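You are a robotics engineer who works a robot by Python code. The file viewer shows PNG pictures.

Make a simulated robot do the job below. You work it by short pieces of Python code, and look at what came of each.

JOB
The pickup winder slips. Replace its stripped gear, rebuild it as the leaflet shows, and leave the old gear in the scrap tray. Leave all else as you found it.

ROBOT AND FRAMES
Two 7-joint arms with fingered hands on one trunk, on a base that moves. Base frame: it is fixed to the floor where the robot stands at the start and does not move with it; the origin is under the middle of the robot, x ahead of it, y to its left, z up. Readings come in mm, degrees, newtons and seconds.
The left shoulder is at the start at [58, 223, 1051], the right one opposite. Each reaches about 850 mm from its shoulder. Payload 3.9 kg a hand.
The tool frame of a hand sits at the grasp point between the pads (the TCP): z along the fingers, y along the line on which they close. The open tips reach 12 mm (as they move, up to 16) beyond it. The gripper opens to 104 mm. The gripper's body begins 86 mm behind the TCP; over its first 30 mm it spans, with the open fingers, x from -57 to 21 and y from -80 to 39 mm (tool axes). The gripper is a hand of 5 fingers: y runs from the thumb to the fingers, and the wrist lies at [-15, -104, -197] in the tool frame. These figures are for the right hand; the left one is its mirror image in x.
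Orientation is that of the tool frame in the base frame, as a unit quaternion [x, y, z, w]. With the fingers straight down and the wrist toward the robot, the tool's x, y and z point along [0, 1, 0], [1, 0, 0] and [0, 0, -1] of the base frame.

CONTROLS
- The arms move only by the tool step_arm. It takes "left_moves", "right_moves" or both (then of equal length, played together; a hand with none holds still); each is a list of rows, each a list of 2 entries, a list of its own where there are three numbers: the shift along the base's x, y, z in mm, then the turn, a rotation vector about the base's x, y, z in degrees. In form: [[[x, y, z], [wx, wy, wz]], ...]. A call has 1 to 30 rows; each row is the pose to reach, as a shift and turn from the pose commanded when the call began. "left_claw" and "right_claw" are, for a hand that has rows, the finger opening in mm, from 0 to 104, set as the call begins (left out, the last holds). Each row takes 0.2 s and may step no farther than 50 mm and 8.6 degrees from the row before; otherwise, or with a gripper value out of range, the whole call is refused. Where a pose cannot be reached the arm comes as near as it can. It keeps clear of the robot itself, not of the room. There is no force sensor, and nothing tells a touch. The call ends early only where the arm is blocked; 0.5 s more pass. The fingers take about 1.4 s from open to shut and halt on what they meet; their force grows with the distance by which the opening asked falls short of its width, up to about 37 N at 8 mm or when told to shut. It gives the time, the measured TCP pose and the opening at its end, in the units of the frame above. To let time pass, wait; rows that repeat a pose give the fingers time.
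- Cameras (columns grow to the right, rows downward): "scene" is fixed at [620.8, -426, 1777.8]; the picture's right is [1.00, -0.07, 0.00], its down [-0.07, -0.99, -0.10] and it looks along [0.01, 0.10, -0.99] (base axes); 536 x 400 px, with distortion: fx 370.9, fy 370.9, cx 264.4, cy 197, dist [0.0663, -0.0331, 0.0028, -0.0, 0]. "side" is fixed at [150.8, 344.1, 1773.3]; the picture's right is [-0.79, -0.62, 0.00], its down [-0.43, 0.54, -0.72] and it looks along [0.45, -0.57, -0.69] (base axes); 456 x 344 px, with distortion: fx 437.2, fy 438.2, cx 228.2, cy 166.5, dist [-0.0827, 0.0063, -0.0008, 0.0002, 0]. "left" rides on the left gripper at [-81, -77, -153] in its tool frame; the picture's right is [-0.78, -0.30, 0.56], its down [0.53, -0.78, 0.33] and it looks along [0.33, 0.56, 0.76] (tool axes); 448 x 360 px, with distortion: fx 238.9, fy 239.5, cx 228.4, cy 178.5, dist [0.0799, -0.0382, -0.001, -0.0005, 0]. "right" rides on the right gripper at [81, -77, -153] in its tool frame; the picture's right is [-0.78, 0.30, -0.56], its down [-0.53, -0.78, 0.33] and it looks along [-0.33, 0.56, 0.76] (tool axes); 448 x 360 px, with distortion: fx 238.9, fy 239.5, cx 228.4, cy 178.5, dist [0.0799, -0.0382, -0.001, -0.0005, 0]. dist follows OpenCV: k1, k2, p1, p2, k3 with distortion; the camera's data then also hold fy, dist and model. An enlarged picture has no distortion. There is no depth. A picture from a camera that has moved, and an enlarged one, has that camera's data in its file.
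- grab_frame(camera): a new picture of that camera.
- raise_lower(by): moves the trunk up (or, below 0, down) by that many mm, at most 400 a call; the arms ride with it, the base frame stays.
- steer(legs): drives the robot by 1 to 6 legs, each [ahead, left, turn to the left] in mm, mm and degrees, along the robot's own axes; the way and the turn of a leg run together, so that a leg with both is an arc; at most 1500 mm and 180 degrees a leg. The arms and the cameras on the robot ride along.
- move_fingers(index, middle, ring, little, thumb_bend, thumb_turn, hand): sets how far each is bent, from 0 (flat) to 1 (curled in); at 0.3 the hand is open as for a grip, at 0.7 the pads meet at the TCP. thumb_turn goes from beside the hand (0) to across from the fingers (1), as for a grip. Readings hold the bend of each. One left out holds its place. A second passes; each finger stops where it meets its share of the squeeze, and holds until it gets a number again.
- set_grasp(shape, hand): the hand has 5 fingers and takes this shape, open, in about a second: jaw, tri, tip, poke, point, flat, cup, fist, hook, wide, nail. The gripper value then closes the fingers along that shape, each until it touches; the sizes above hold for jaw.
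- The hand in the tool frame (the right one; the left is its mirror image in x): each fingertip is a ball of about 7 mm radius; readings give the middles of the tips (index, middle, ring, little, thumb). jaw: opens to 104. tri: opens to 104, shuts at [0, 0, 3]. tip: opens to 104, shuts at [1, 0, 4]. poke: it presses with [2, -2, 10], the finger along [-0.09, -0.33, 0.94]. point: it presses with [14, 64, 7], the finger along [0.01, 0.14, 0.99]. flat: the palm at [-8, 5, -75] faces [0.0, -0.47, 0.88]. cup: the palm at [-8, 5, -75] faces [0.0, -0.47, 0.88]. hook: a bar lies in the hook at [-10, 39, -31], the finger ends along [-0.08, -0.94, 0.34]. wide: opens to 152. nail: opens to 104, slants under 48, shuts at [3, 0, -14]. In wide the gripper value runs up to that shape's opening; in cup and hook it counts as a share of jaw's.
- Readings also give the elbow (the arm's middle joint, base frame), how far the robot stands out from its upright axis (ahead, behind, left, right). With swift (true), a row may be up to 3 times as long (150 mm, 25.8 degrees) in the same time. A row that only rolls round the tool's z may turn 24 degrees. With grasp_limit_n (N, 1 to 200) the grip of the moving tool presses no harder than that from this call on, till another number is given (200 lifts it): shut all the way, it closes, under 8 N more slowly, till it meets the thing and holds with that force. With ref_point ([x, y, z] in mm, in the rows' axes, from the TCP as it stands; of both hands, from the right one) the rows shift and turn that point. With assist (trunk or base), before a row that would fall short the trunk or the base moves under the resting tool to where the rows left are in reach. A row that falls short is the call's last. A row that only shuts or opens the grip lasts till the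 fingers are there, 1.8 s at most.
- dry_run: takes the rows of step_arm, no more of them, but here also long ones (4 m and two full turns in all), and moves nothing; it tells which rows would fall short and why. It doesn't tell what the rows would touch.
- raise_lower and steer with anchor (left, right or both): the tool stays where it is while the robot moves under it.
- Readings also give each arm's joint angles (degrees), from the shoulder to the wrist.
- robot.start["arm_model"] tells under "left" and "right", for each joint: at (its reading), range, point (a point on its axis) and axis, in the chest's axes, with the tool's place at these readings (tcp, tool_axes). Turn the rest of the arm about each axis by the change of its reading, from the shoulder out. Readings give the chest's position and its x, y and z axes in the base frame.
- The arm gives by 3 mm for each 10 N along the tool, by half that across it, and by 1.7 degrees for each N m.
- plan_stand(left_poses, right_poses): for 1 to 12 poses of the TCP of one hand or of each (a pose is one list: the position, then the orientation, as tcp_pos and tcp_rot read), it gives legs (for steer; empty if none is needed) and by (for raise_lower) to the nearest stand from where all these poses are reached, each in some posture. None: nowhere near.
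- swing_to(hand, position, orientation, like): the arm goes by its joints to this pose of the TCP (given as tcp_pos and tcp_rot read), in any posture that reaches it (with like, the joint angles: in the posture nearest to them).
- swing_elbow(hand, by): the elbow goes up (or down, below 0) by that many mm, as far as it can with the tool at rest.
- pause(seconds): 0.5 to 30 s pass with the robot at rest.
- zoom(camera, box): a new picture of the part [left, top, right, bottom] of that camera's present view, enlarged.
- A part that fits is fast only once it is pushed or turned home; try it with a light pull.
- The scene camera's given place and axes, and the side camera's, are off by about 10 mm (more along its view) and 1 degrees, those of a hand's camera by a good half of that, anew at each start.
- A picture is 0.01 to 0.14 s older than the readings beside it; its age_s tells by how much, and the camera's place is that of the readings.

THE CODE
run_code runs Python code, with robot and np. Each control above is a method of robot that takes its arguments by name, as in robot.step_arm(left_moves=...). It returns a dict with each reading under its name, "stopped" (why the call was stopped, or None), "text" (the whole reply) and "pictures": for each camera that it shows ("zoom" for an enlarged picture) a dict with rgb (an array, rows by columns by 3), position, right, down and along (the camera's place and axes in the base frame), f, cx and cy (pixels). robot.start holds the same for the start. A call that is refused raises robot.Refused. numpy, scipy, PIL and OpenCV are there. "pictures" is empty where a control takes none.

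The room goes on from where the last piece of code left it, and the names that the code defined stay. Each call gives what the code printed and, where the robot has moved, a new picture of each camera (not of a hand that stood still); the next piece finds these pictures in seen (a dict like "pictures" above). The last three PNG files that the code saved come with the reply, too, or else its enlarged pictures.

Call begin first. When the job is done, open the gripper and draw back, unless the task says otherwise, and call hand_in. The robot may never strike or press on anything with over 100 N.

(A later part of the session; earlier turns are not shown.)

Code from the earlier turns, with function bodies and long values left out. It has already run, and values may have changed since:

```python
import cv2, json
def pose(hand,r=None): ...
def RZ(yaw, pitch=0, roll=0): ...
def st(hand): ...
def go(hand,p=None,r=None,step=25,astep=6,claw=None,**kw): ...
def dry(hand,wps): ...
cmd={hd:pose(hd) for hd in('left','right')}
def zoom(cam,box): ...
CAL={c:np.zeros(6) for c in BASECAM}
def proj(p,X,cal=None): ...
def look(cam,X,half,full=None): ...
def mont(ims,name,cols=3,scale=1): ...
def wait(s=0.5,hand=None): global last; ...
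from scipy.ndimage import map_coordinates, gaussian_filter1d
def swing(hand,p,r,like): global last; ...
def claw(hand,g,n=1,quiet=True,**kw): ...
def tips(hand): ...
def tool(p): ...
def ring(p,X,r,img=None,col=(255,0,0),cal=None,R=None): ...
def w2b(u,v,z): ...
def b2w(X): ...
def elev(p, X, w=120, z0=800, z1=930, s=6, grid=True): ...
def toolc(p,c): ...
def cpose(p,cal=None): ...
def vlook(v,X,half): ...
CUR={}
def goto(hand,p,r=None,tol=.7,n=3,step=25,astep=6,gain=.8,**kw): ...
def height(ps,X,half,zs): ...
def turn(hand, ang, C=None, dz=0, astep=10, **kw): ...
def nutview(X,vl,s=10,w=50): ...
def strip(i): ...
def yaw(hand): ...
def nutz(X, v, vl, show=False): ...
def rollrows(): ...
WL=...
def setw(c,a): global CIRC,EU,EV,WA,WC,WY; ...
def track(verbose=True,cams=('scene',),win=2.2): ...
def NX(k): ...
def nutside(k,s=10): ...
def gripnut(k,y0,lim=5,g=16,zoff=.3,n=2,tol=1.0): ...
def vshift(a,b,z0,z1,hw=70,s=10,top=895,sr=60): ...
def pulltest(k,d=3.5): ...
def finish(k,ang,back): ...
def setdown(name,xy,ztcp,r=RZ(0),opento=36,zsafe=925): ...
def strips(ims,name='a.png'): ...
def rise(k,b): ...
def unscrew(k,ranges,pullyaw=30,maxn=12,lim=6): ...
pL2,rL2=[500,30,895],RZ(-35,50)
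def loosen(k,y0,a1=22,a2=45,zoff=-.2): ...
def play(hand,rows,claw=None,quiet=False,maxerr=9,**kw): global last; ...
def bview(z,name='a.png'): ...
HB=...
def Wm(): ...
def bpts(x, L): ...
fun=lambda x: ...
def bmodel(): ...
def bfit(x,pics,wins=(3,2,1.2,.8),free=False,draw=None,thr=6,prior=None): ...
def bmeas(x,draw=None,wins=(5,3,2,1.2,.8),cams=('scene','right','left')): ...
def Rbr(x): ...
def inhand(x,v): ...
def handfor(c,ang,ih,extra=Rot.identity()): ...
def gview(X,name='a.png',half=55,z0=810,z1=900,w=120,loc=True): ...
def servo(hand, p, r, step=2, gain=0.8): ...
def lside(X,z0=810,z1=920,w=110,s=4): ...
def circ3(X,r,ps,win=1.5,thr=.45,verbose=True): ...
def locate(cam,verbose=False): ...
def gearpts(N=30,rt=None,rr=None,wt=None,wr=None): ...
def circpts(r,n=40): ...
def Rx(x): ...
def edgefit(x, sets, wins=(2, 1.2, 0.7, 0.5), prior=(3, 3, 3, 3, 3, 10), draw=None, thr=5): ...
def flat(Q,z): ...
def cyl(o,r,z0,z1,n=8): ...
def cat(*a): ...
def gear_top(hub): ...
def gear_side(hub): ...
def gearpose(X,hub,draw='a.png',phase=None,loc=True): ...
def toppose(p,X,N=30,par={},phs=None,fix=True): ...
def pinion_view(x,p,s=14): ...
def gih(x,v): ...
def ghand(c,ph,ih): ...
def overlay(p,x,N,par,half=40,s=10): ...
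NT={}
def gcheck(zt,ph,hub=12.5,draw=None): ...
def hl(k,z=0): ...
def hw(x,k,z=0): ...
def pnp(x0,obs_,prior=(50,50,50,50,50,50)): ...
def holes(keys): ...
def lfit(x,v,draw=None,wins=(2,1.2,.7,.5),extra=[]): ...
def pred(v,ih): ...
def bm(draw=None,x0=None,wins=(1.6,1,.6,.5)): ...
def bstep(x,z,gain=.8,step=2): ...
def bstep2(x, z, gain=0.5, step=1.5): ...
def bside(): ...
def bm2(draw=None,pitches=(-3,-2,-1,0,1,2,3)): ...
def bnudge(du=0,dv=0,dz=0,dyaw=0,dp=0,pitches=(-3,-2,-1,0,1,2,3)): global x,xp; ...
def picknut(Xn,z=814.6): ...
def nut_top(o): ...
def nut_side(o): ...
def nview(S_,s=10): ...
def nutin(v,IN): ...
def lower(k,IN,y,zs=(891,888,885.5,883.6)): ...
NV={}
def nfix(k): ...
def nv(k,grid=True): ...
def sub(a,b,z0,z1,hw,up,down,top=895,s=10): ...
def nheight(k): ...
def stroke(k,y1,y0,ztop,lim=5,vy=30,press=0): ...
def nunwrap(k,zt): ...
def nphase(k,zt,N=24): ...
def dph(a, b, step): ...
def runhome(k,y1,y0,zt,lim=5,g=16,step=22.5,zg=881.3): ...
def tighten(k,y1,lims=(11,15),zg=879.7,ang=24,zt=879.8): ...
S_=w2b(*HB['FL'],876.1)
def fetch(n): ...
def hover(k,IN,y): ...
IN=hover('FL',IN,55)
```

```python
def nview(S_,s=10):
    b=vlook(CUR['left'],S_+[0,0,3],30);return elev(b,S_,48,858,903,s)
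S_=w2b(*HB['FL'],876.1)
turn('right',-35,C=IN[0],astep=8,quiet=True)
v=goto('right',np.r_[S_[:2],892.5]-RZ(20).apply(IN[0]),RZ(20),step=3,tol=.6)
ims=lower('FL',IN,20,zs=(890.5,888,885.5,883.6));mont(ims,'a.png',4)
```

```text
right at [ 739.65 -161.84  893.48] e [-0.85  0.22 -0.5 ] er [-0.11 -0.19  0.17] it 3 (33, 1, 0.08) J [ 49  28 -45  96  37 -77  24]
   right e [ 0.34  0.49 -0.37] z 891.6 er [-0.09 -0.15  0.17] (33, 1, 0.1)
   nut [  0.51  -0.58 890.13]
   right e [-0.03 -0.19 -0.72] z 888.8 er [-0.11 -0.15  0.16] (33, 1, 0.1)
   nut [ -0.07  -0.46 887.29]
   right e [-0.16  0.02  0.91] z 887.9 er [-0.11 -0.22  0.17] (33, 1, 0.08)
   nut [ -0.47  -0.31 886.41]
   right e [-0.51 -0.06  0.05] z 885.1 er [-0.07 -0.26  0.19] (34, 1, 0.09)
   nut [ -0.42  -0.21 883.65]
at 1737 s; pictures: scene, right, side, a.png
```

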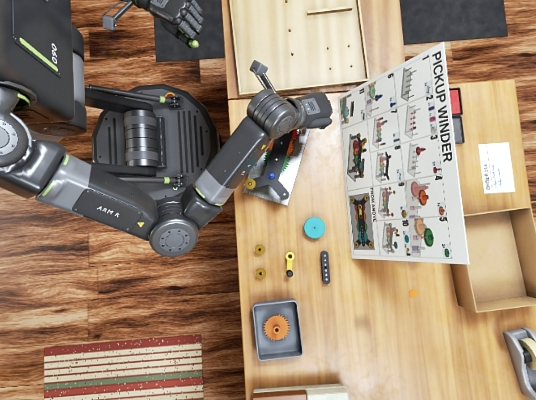

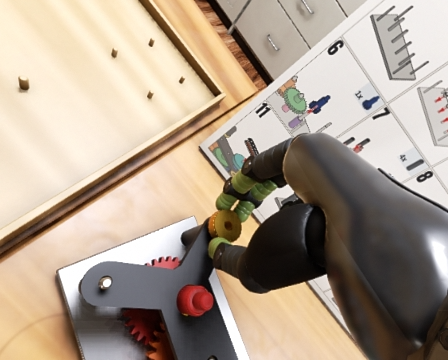

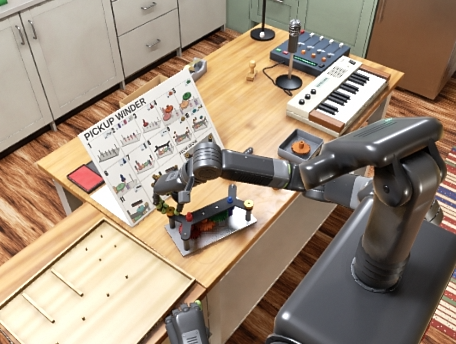

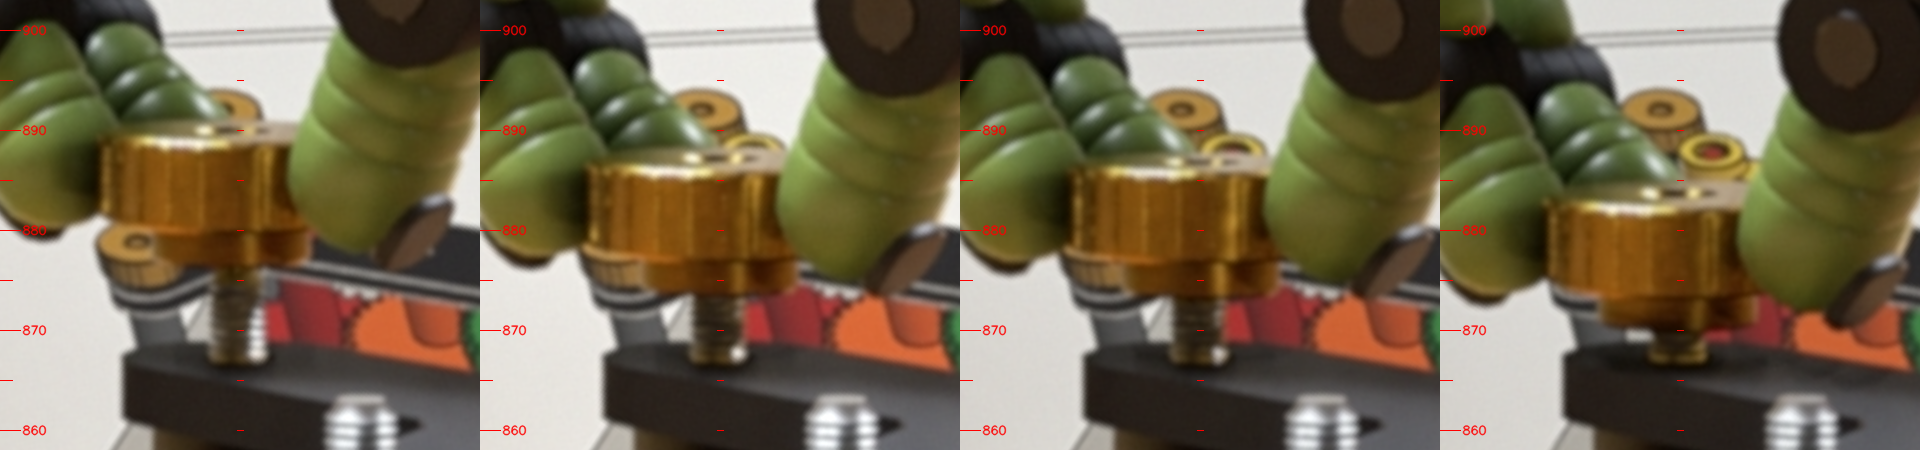

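```python
def startnut(k,IN,y1,y0,vy):
    C_=IN[0];turn('right',y1-yaw('right'),C=C_,astep=8,quiet=True)
    go('right',cmd['right'][0]+[0,0,-.9],quiet=True)
    turn('right',y0-y1,C=C_,dz=-.5,astep=8,quiet=True);print(tips('right')[[0,1,4]].tolist())
    claw('right',34,2);go('right',cmd['right'][0]+[0,0,3],quiet=True);turn('right',vy-y0,astep=14,quiet=True)
    nfix(k);NV[k]['ref']=nv(k,False);NV[k]['z0']=883.3
def rundown(k,y1,y0,vy,z=883.3,n=9):
    ims=[nv(k)]
    for i in range(n):
        z2=stroke(k,y1,y0,z,vy=vy,press=.4 if i==0 and z>883 else 0);ims.append(nv(k));d=z-z2;z=z2
        if z<880.15 or (i>0 and d<.12):break
    mont(ims[-8:],'a.png',4);track();return z
startnut('FL',IN,120,-20,55)
z=rundown('FL',120,-20,55)
```

```text
[[8.6, 17.4, 3.3], [-8.0, 17.1, 5.0], [-0.5, -18.3, 3.6]]
  height [883.     0.98   1.  ] [[8.7, 15.9, 4.4], [-8.9, 16.8, 3.9], [1.2, -18.4, 2.9]]
  height [882.6    0.98   1.  ] [[7.5, 17.1, 3.9], [-7.9, 16.2, 4.1], [-0.2, -18.5, 2.5]]
  height [882.3    0.97   1.  ] [[8.9, 17.1, 4.3], [-8.9, 17.3, 3.9], [-0.1, -17.2, 3.3]]
  height [881.9    0.96   1.  ] [[8.6, 15.7, 4.3], [-9.9, 15.8, 4.1], [0.0, -17.8, 3.0]]
  height [881.5    0.96   1.  ] [[7.6, 16.9, 3.9], [-7.8, 15.4, 3.3], [-0.1, -17.9, 2.9]]
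  height [881.2    0.97   1.  ] [[8.8, 16.7, 3.5], [-9.7, 17.3, 2.7], [-0.2, -18.2, 3.1]]
  height [880.9    0.96   1.  ] [[8.5, 17.4, 3.5], [-8.4, 16.9, 3.6], [1.2, -17.0, 2.7]]
  height [880.9    0.94   0.99] [[9.3, 14.6, 5.0], [-9.8, 12.5, 4.1], [-0.8, -14.8, 3.6]]
winder [-0.51 -0.07] -0.4 ['sFR', 'sNL'] res 0.12
at 1854 s; pictures: scene, right, side, a.png
```

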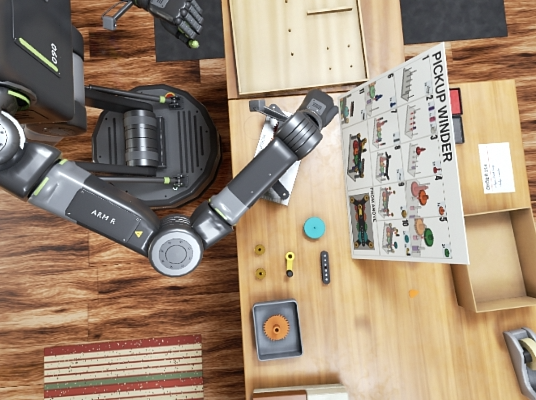

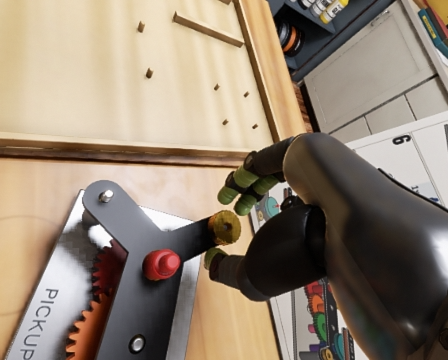

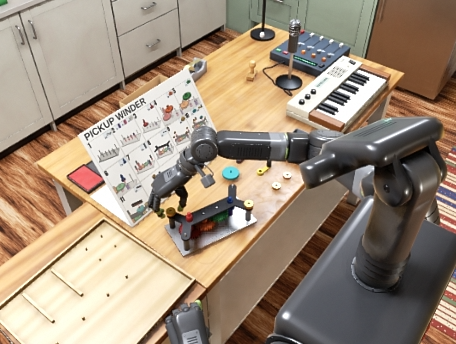

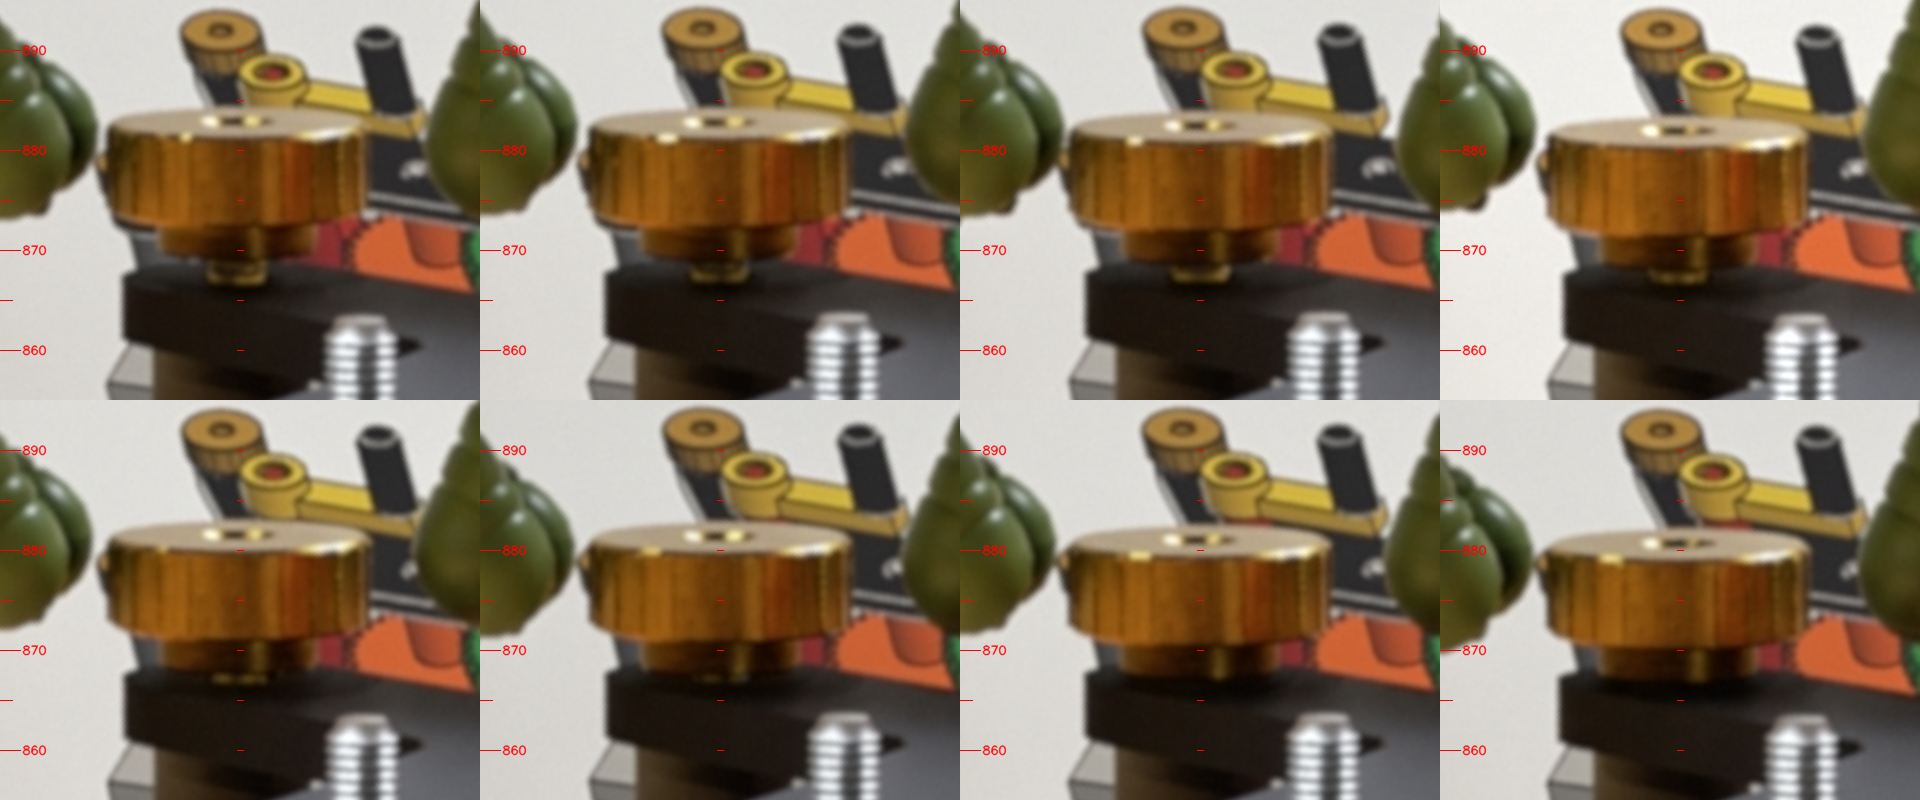

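```python
turn('right',20-yaw('right'),astep=14,quiet=True);wait(.5);v=locate('right',True);print('err',v.p-cmd['right'][0])
for i in range(3):
    done=runhome('FL',120,5,880.3,zg=880.6)
    turn('right',55-yaw('right'),astep=14,quiet=True);print(nheight('FL'))
    if done:break
mont([nv('FL')],'a.png',1,1.5);track()
```

```text
right located [ 739.88 -162.7   883.21] vs pic [-0.18 -0.21  0.22] (34, 1, 0.08)
err [-0.99 -0.14 -1.3 ]
[(98, np.float64(7.2), np.float64(0.12)), (75, np.float64(-2.6), np.float64(0.21)), (52, np.float64(2.5), np.float64(0.18)), (30, np.float64(6.7), np.float64(0.32)), (8, np.float64(8.9), np.float64(0.38))] [[9.2, 14.7, 4.0], [-9.0, 14.4, 3.6], [-0.8, -15.0, 3.2]]
(np.float64(880.6), 0.96, 1.0)
[(98, np.float64(5.4), np.float64(0.14)), (75, np.float64(5.2), np.float64(0.39)), (52, np.float64(-1.9), np.float64(0.28)), (30, np.float64(10.9), np.float64(0.37)), (8, np.float64(1.8), np.float64(0.38))] [[8.4, 14.7, 3.4], [-9.4, 15.6, 3.6], [-0.6, -15.2, 3.6]]
(np.float64(880.4), 0.96, 1.0)
winder [-0.51 -0.07] -0.4 ['sFR', 'sNL'] res 0.11
at 1891 s; pictures: scene, side, a.png
```

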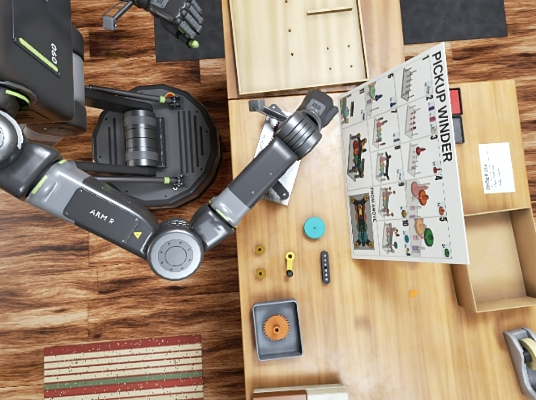

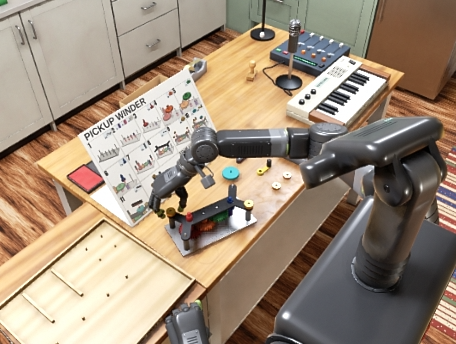

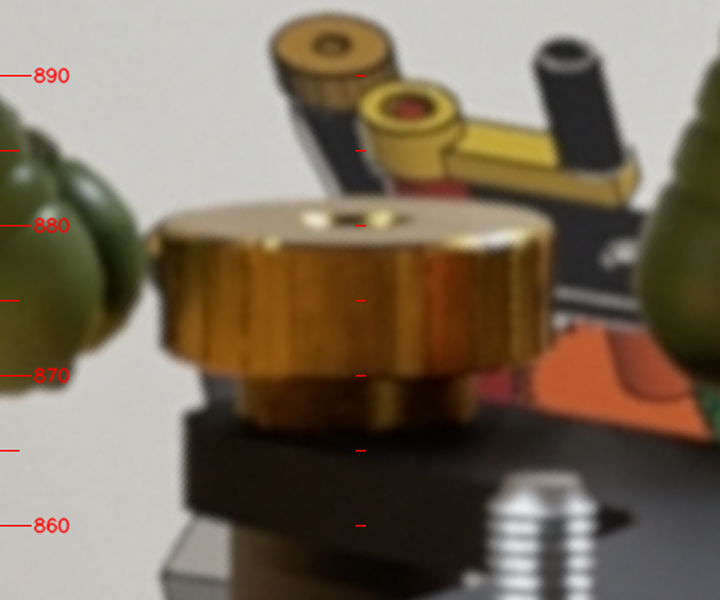

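```python
ims=[];ps=[]
for y in(75,90,105,120):
    turn('right',y-yaw('right'),astep=14,quiet=True);th,im,p,c=nunwrap('FL',880.3);print(y,c,nphase('FL',880.3)[:2]);ims.append(cv2.resize(im,None,fx=4,fy=4));ps.append(p)
mont(ims,'a.png',1);mont(ps,'b.png',4)
```

```text
75 (array([ 742.28, -162.45,  880.3 ]), np.float64(4.039659623663209), 0.9305555555555556) (np.float64(9.778857175134597), np.float64(0.2830228182240848))
90 (array([ 739.83, -162.68,  880.3 ]), np.float64(3.722396756044444), 0.5416666666666666) (np.float64(11.132437976835742), np.float64(0.3246099699894089))
105 (array([ 742.17, -160.82,  880.3 ]), np.float64(2.8300290843656906), 0.4861111111111111) (np.float64(13.92779961143904), np.float64(0.25966667887110706))
120 (array([ 741.98, -161.44,  880.3 ]), np.float64(3.9614693711659714), 0.7777777777777778) (np.float64(9.263820159503794), np.float64(0.36921911008885716))
at 1895 s; pictures: scene, right, side, a.png, b.png
```

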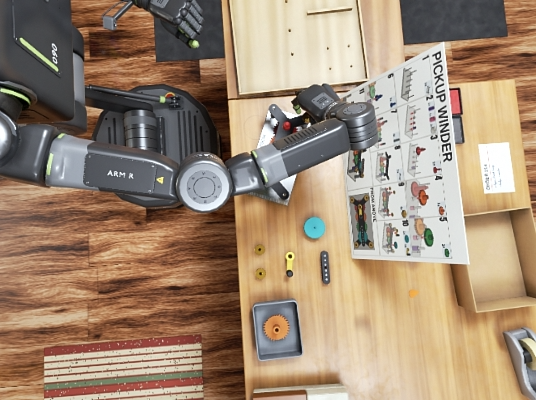

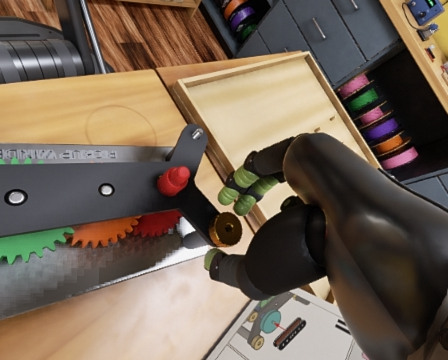

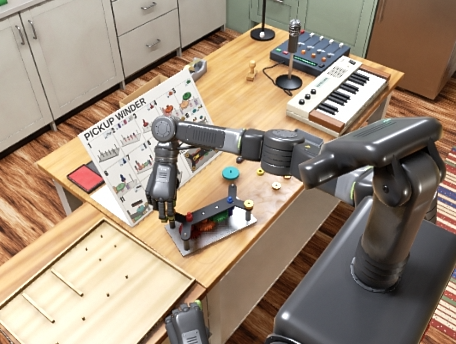

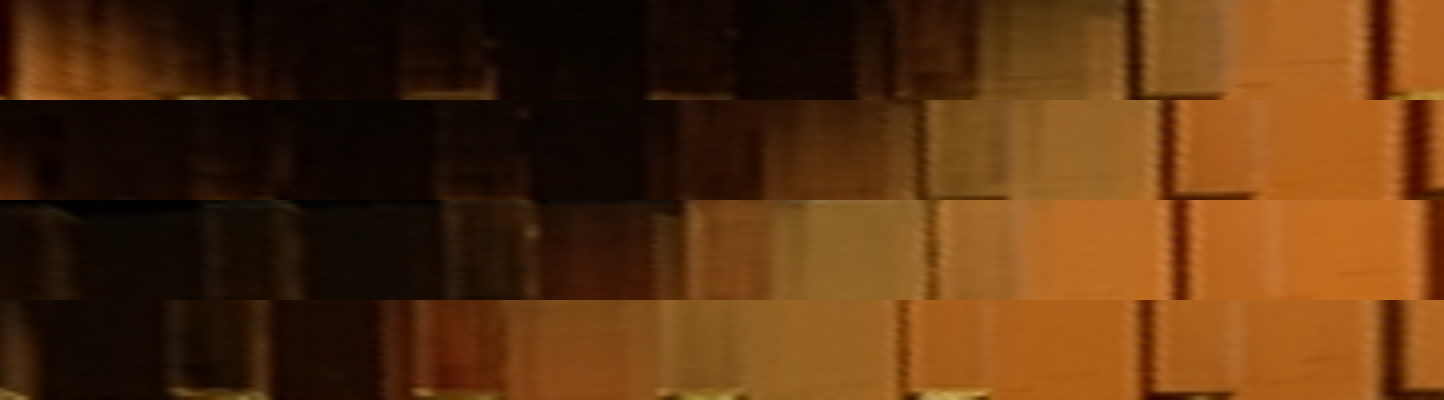

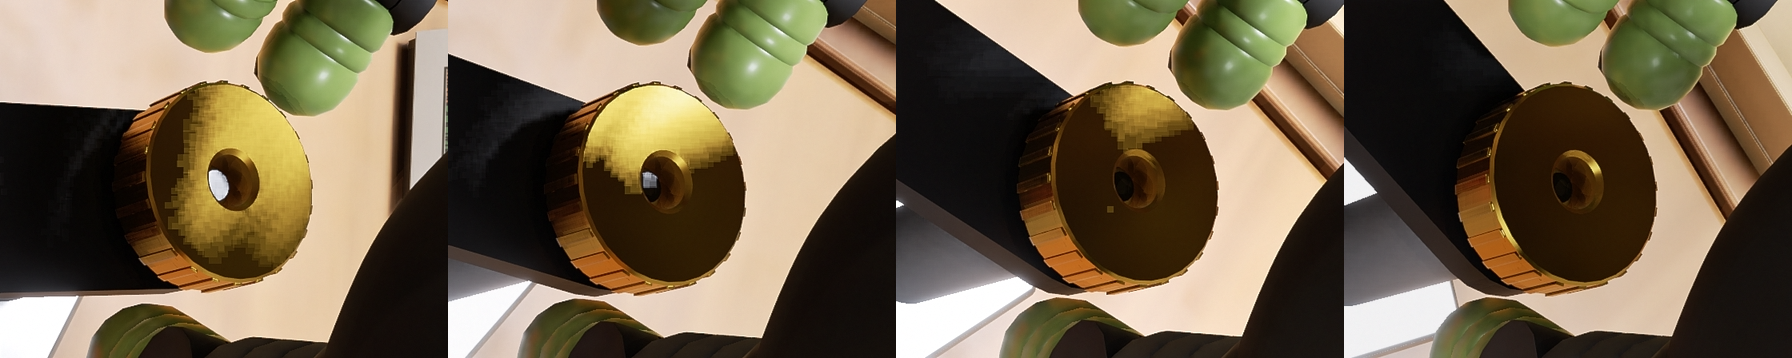

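```python
def lunwrap(k,zt=880):
    d=NV[k];p=dict(d['p']);p['rgb']=zoom('left',d['box'])['rgb'];X=d['S'].copy();X[2]=zt
    o=cpose(p)[0];a0=np.degrees(np.arctan2(*(o-X)[[1,0]]));th=a0+np.arange(-60,60.01,.25);zz=np.arange(1,-9.01,-.2)
    P_=X+np.stack(np.broadcast_arrays(13*np.cos(np.radians(th))[None],13*np.sin(np.radians(th))[None],zz[:,None]),-1)
    m=proj(p,P_).astype(np.float32);return cv2.remap(p['rgb'],m[...,0],m[...,1],cv2.INTER_CUBIC)
def firm(k,y1,ang,lim,vy,zg=879.9):
    S_=w2b(*HB[k],876.1);d=y1-yaw('right')
    if abs(d)>1:turn('right',d,astep=14,quiet=True)
    go('right',[S_[0],S_[1],zg],RZ(y1),step=2,astep=12,quiet=True)
    claw('right',26,1,grasp_limit_n=5);claw('right',16,3,grasp_limit_n=5)
    if lim>5:claw('right',12,4,grasp_limit_n=lim)
    t0=tips('right')[[0,1,4]][:,1].tolist();turn('right',-ang,astep=3.5,quiet=True);t1=tips('right')[[0,1,4]][:,1].tolist()
    claw('right',26,2,grasp_limit_n=5);claw('right',34,2);go('right',cmd['right'][0]+[0,0,5],quiet=True)
    if abs(vy-yaw('right'))>1:turn('right',vy-yaw('right'),astep=14,quiet=True)
    im=lunwrap(k);print(lim,ang,t0,t1,np.round(nheight(k),2));return im
def showun(U):mont([cv2.resize(u,None,fx=3,fy=2,interpolation=cv2.INTER_CUBIC) for u in U],'a.png',1)
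turn('right',55-yaw('right'),astep=14,quiet=True);U=[lunwrap('FL')]
for lim,ang in((7,37),(7,37),(7,37),(11,37),(11,37)):U.append(firm('FL',118,ang,lim,55))
showun(U);track()
```

```text
7 37 [11.2, 14.2, -12.5] [11.9, 13.1, -13.0] [880.3    0.96   0.99]
7 37 [11.7, 12.8, -14.7] [11.7, 12.8, -13.8] [880.2    0.96   1.  ]
7 37 [12.7, 14.8, -13.7] [12.7, 14.8, -13.0] [880.2    0.96   0.97]
11 37 [11.9, 12.8, -13.8] [13.6, 14.5, -15.5] [880.2    0.95   0.98]
11 37 [12.1, 13.6, -13.1] [13.3, 14.1, -15.9] [880.2    0.96   0.99]
winder [-0.51 -0.05] -0.4 ['sFR', 'sNL'] res 0.12
at 1960 s; pictures: scene, right, side, a.png
```

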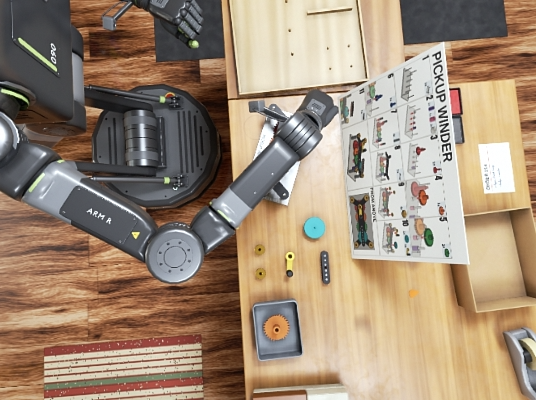

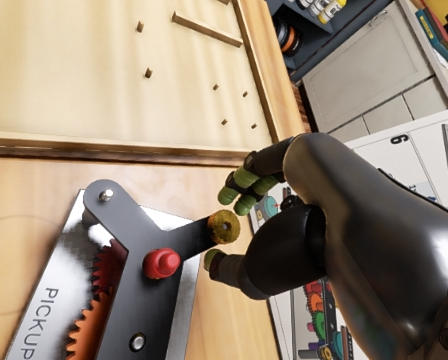

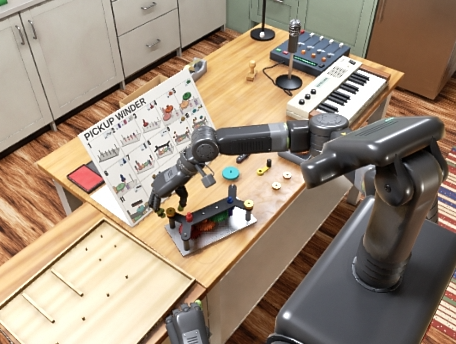

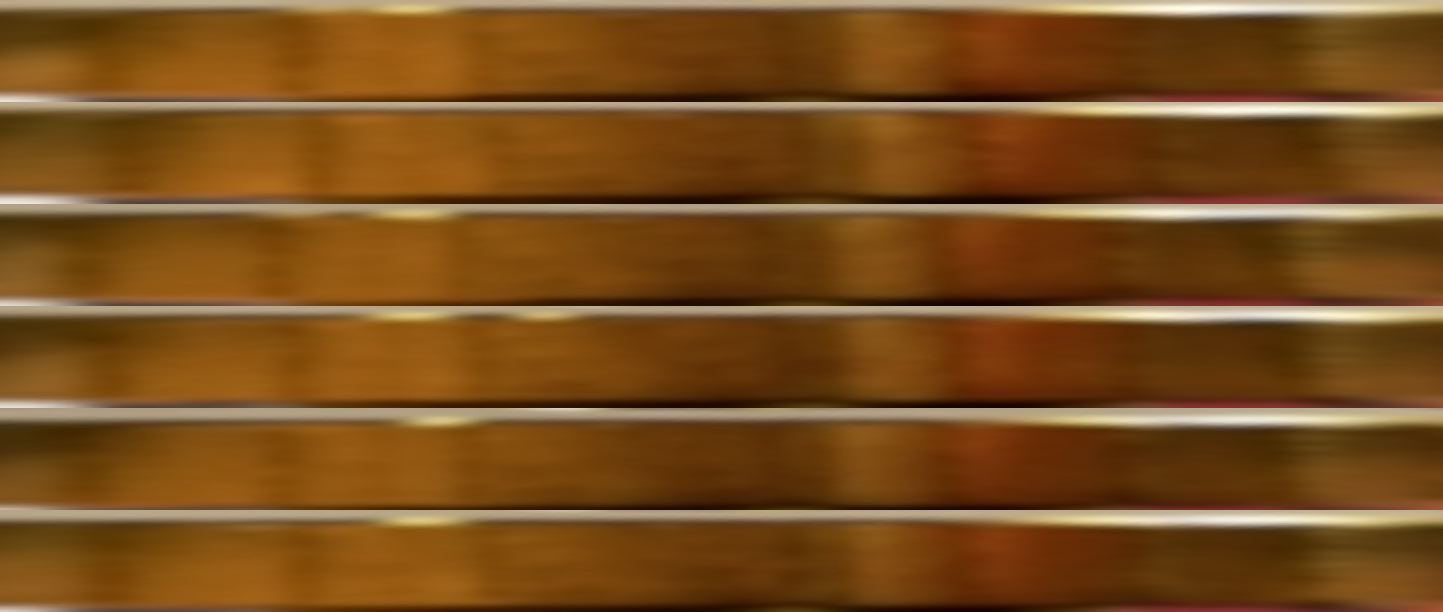

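```python
S_=w2b(*HB['FL'],876.1);ims=[]
def nv2(k):
    d=NV[k];p=dict(d['p']);p['rgb']=zoom('left',d['box'])['rgb'];return elev(p,d['S'],62,855,900,8)
print(cmd['right'][0]);ims.append(nv2('FL'));st('right')
turn('right',118-yaw('right'),astep=14);go('right',[S_[0],S_[1],879.9],RZ(118),step=2,astep=12);ims.append(nv2('FL'))
claw('right',26,1,grasp_limit_n=5);claw('right',16,3,grasp_limit_n=5);print(tips('right')[[0,1,4]].tolist());ims.append(nv2('FL'));a=look('right',S_+[0,0,3],28);sd=look('side',S_,25)
claw('right',34,2)
mont(ims+[a,sd],'a.png',3)
```

```text
[ 740.86 -162.56  884.9 ]
right t 1960.2 pos [ 740.1 -163.1  882.2] err [-0.76 -0.54 -2.7 ] rerr [ 0.01 -0.36  0.09] gap 31.0 J [ 72  38 -78  83  83 -51 -15]
right t 1961.9 pos [ 739.  -162.8  882.7] err [-1.86 -0.24 -2.2 ] rerr [ 0.61 -0.08  0.02] gap 31.1 J [ 76  17 -71  40 107 -92 -98]
right t 1962.7 pos [ 740.4 -163.1  877.6] err [-0.45 -0.56 -2.3 ] rerr [ 0.5  -0.11 -0.12] gap 31.1 J [ 75  16 -71  39 106 -92 -98]
[[7.7, 12.9, 4.3], [-8.5, 14.3, 4.4], [-1.2, -15.3, 4.0]]
at 1966 s; pictures: scene, right, side, a.png
```

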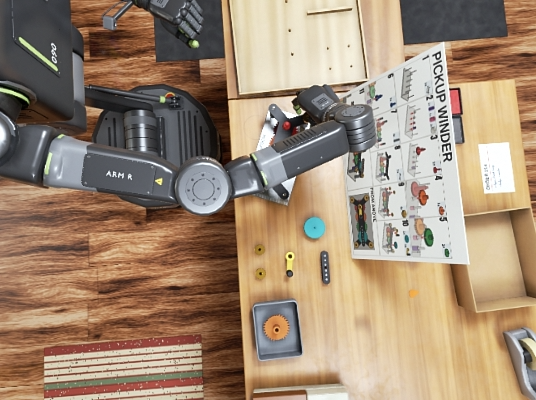

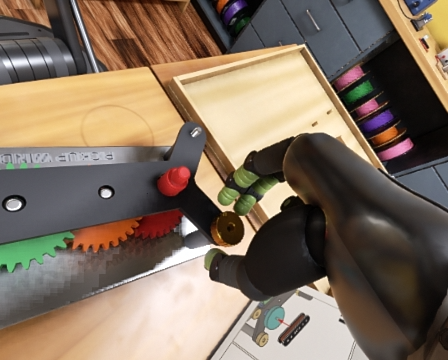

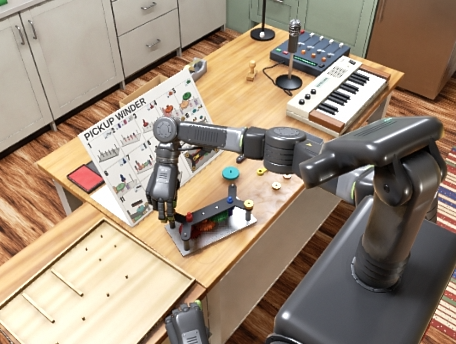

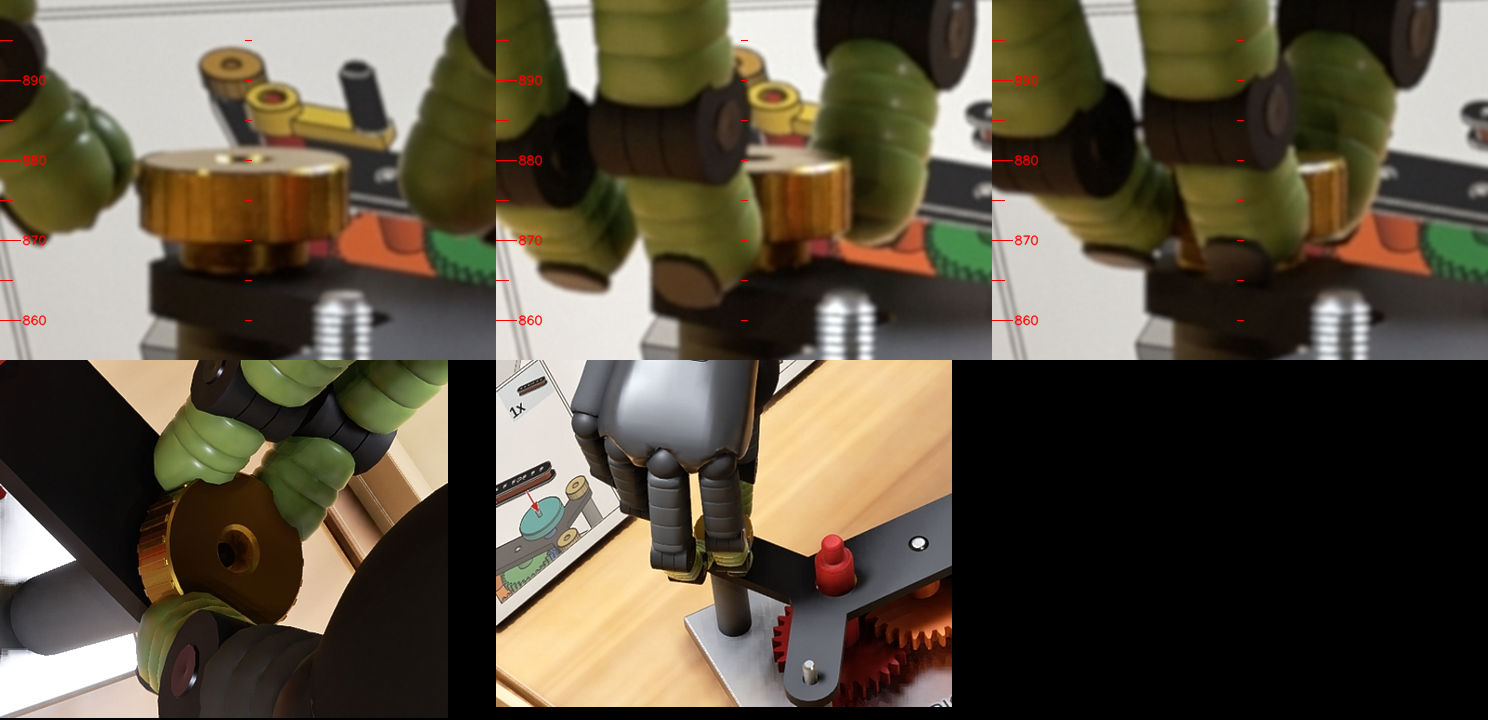

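```python
claw('right',36,2);go('right',cmd['right'][0]+[0,0,40],step=8,quiet=True);go('right',[S_[0]-40,S_[1]-70,975],RZ(0),quiet=True)
swing('right',[S_[0]-40,S_[1]-70,975],RZ(0),[50,30,-45,105,35,-95,55])
claw('right',33);go('right',[S_[0],S_[1],930],RZ(20),quiet=True);goto('right',[S_[0],S_[1],895],RZ(20),n=1)
def ncentre(k,zt=880):
    # nut centre in the tool frame, from the hand camera (no outside reference needed)
    X=w2b(*HB[k],zt);p=look('right',X,22);p['cal']=CAL['right'];tp,tr=toolc(p,CAL['right']) if False else tool(p)
    return p,tp,tr
def firm(k,y1,ang,lim,vy,zg=880.0):
    S_=w2b(*HB[k],876.1);d=y1-yaw('right')
    if abs(d)>1:turn('right',d,astep=14,quiet=True)
    go('right',[S_[0],S_[1],zg],RZ(y1),step=2,astep=12,quiet=True);e=pose('right')[0]-cmd['right'][0]
    if abs(e[2])>1.3:go('right',cmd['right'][0]-[0,0,.7*e[2]],quiet=True)
    zz=pose('right')[0][2]
    claw('right',26,1,grasp_limit_n=5);claw('right',16,3,grasp_limit_n=5)
    if lim>5:claw('right',12,4,grasp_limit_n=lim)
    t0=tips('right')[[0,1,4]][:,1].tolist();turn('right',-ang,astep=3.5,quiet=True);t1=tips('right')[[0,1,4]][:,1].tolist()
    claw('right',26,2,grasp_limit_n=5);claw('right',34,3);go('right',cmd['right'][0]+[0,0,5],quiet=True)
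    if abs(vy-yaw('right'))>1:turn('right',vy-yaw('right'),astep=14,quiet=True)
    im=nv(k,False)[100:300];print(lim,ang,'z',zz,t0,t1,np.round(nheight(k),2));return im
def showun(U):mont([cv2.resize(u,None,fx=2,fy=1.3,interpolation=cv2.INTER_CUBIC) for u in U],'a.png',1)
go('right',[S_[0],S_[1],886],RZ(55),step=3,quiet=True);nfix('FL');U=[nv('FL',False)[100:300]]
for lim,ang in((11,30),(14,30),(14,30)):U.append(firm('FL',112,ang,lim,55))
showun(U);track();st('right')
```

```text
None
right t 1974.2 pos [ 700.  -232.3  974.1] err [-0.85  0.24 -0.9 ] rerr [ 0.24 -0.08  0.16] gap 35.2 J [ 54  38 -41 111  38 -94  45]
right at [ 740.62 -162.45  895.29] e [-0.23  0.1   0.29] er [ 0.24 -0.04 -0.04] it 1 (33, 1, 0.08) J [ 51  30 -48  95  39 -75  26]
Traceback (most recent call last):
  File "code151", line 22, in <module>
    for lim,ang in((11,30),(14,30),(14,30)):U.append(firm('FL',112,ang,lim,55))
                                                     ~~~~^^^^^^^^^^^^^^^^^^^^^
  File "code151", line 19, in firm
    im=nv(k,False)[100:300];print(lim,ang,'z',zz,t0,t1,np.round(nheight(k),2));return im
                                                                ~~~~~~~^^^
  File "code137", line 12, in nheight
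    b=nv(k,False);a=NV[k]['ref'];s1=sub(a,b,872,885,45,20,55);s2=sub(a,b,857,865,130,15,15);return NV[k]['z0']+s1[0]-s2[0],s1[1],s2[1]
                    ~~~~~^^^^^^^
KeyError: 'ref'
at 1994 s; pictures: scene, right, side, 4198_zoom.png, 4210_zoom.png, 4211_zoom.png
```

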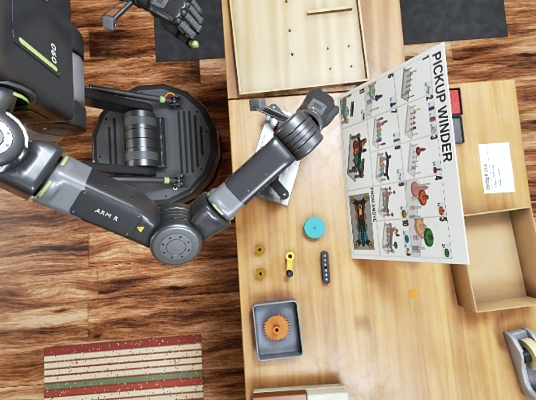

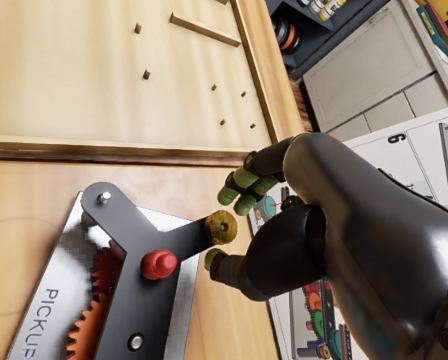

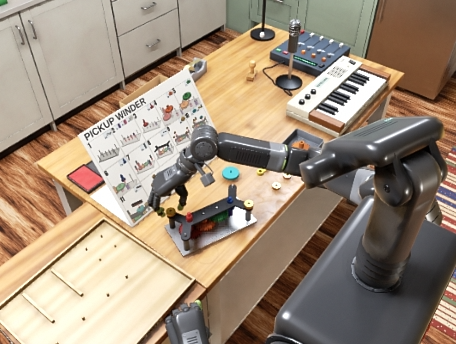

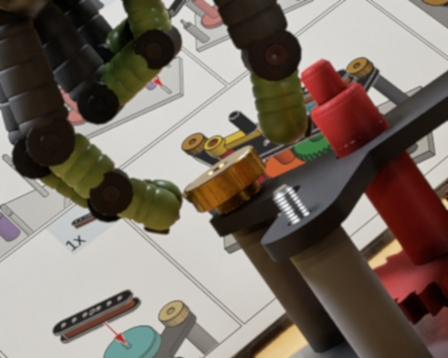

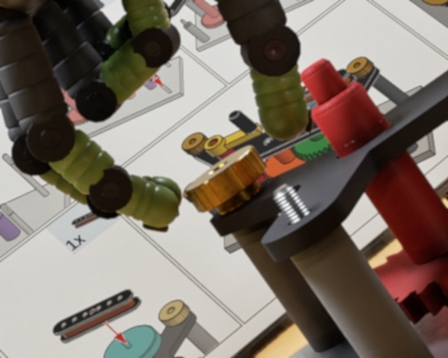

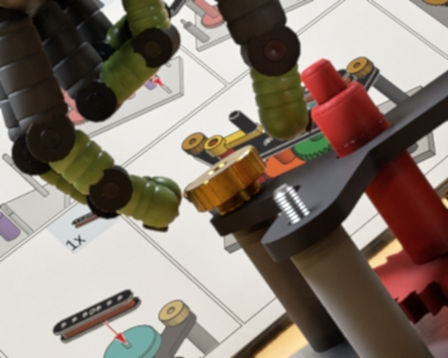

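```python
def sphase(k,zt=880,show=False):
    X=w2b(*HB[k],zt-.9);p=look('right',X,22);img=cv2.GaussianBlur(p['rgb'].astype(np.float32),(0,0),.6);o=cpose(p)[0];a0=np.degrees(np.arctan2(*(X-o)[[1,0]]))
    th=np.radians(a0+np.arange(-95,95.01,.5));e=np.stack([np.cos(th),np.sin(th),0*th],1)
    bl=img[...,2]-.45*img[...,0]   # brass is poor in blue; table and plate are not
    for it,win in enumerate((3.5,2,1.2,1.)):
        rr=np.arange(13-win,13+win,.04);m=proj(p,X+rr[None,:,None]*e[:,None,:]);pr=map_coordinates(bl,[m[...,1],m[...,0]],order=1,mode='nearest')
        g=gaussian_filter1d(pr,2.5,axis=1,order=1);j=g.argmax(1);ro=rr[j];ok=(g.max(1)>1.0)&(j>2)&(j<len(rr)-3);A=np.c_[e[:,:2],np.ones(len(th))];w=ok*1.
        for q in range(8):
            sol=np.linalg.lstsq(np.vstack([A*w[:,None],[0,0,3]]),np.r_[(ro-12.95)*w,0],rcond=None)[0];rs=ro-12.95-A@sol;w=ok/(1+(rs/.35)**2)
        X[:2]+=sol[:2]
    gd=ok&(np.abs(rs)<.5);z_=(rs*gd*np.exp(24j*th)).sum()
    return (np.degrees(np.angle(z_))/24)%15,abs(z_)/(np.abs(rs)*gd).sum(),gd.mean(),p,X
for y in(55,70,90,105,112):
    turn('right',y-yaw('right'),astep=14,quiet=True);r_=sphase('FL');print(y,np.round(r_[:3],2),b2w(r_[4])-[*HB['FL'],0])
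```

```text
55 [5.95 0.61 1.  ] [  1.25   1.05 879.1 ]
70 [5.95 0.58 1.  ] [  1.87   1.48 879.1 ]
90 [5.84 0.6  1.  ] [  1.71   0.94 879.1 ]
105 [5.95 0.62 1.  ] [  0.37   0.4  879.1 ]
112 [6.13 0.64 1.  ] [  1.13   1.45 879.1 ]
at 1997 s; pictures: scene, right, side, 4221_zoom.png, 4224_zoom.png, 4227_zoom.png
```

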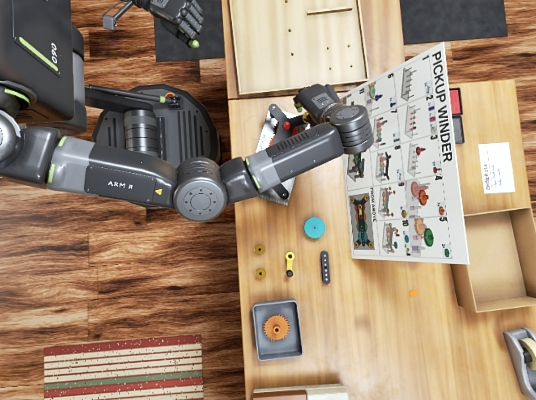

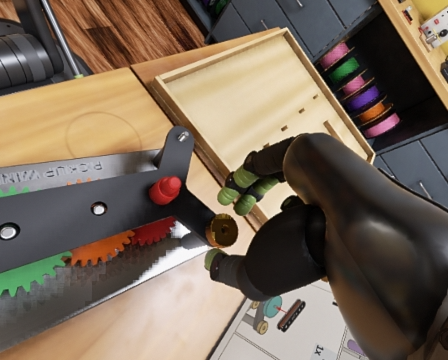

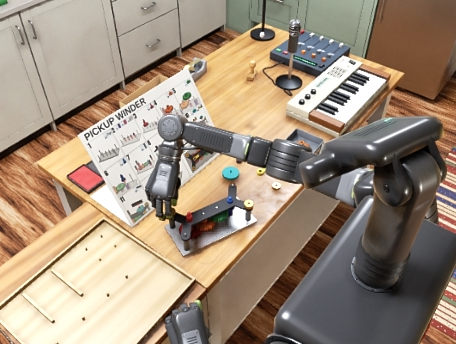

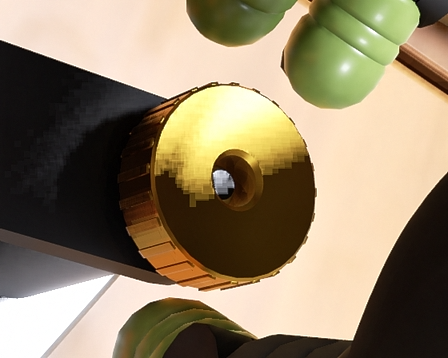

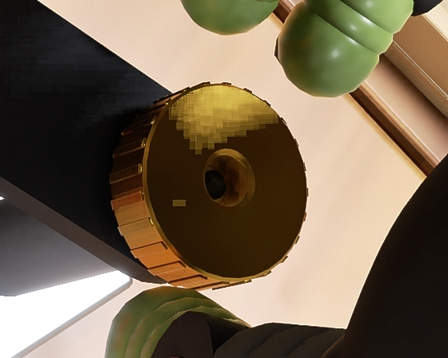

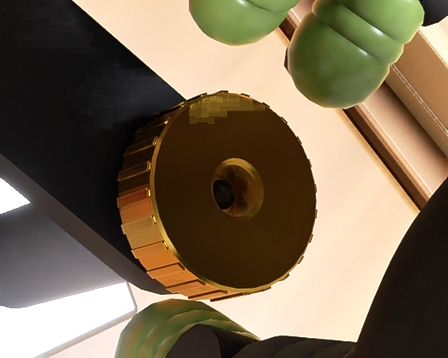

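```python
def firm(k,y1,ang,lim,zg=880.0):
    S_=w2b(*HB[k],876.1);d=y1-yaw('right')
    if abs(d)>1:turn('right',d,astep=14,quiet=True)
    ph0=sphase(k)[0]
    go('right',[S_[0],S_[1],zg],RZ(y1),step=2,astep=12,quiet=True);e=pose('right')[0]-cmd['right'][0]
    if abs(e[2])>1.3:go('right',cmd['right'][0]-[0,0,.7*e[2]],quiet=True)
    zz=pose('right')[0][2]
    claw('right',26,1,grasp_limit_n=5);claw('right',16,3,grasp_limit_n=5)
    if lim>5:claw('right',12,4,grasp_limit_n=lim)
    t0=tips('right')[[0,1,4]][:,1].tolist();ph=ph0;log=[];n=int(np.ceil(ang/7.6))
    for i in range(n):
        turn('right',-ang/n,astep=4,quiet=True);p2=sphase(k)[0];log.append(round(float(((ph-p2+4)%15)-4),1));ph=p2
    t1=tips('right')[[0,1,4]][:,1].tolist()
    claw('right',26,2,grasp_limit_n=5);claw('right',34,3);go('right',cmd['right'][0]+[0,0,5],quiet=True)
    r_=sphase(k);log.append(round(float(((ph-r_[0]+7.5)%15)-7.5),1))
    print(k,lim,'z',zz,t0,t1,log,'total',round(sum(log),1),'q',round(r_[1],2));return sum(log)
def tightall(k,y1,lim=15,ang=30,n=8):
    c=0
    for i in range(n):
        t=firm(k,y1,ang,lim if c==0 else 17);c=c+1 if abs(t)<2 else 0
        if c>=2:break
    track();st('right');return c>=2
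print(tightall('FL',112))
```

```text
FL 15 z 880.2 [15.3, 17.1, -17.0] [15.1, 17.1, -15.5] [7.0, 6.6, 6.4, 5.3, 0.2] total 25.5 q 0.49
FL 15 z 879.4 [15.1, 17.3, -17.1] [14.6, 16.9, -17.0] [3.3, 5.4, 7.6, 9.4, -0.7] total 25.0 q 0.52
FL 15 z 879.2 [16.1, 16.7, -16.6] [14.9, 17.5, -16.0] [1.9, 6.9, 8.5, 4.7, 0.3] total 22.3 q 0.51
FL 15 z 880.7 [15.1, 17.0, -16.5] [15.2, 17.0, -15.1] [1.5, 7.3, 10.3, 7.7, -1.9] total 24.9 q 0.56
FL 15 z 879.0 [15.2, 16.0, -16.9] [13.5, 18.5, -15.4] [2.3, 1.0, 4.7, 8.6, -1.3] total 15.3 q 0.51
FL 15 z 880.4 [16.1, 16.7, -17.1] [14.6, 17.3, -17.6] [0.5, 1.1, 6.0, 9.7, -1.4] total 15.9 q 0.54
FL 15 z 880.3 [16.3, 16.1, -16.9] [13.7, 18.1, -16.3] [1.0, -0.9, 2.7, -1.3, -0.7] total 0.8 q 0.52
FL 17 z 879.9 [14.9, 15.0, -17.0] [14.2, 16.7, -16.6] [0.9, 0.7, 2.3, 0.3, -1.7] total 2.5 q 0.52
winder [-0.47 -0.09] -0.47 ['sNL', 'sFR', 'sNL', 'NR'] res 0.18
right t 2094.2 pos [ 742.9 -161.9  887. ] err [2.05 0.64 0.39] rerr [ 0.02  0.23 -0.02] gap 32.5 J [ 62  27 -52  67  86 -77 -54]
False
at 2094 s; pictures: scene, right, side, 4428_zoom.png, 4430_zoom.png, 4431_zoom.png
```

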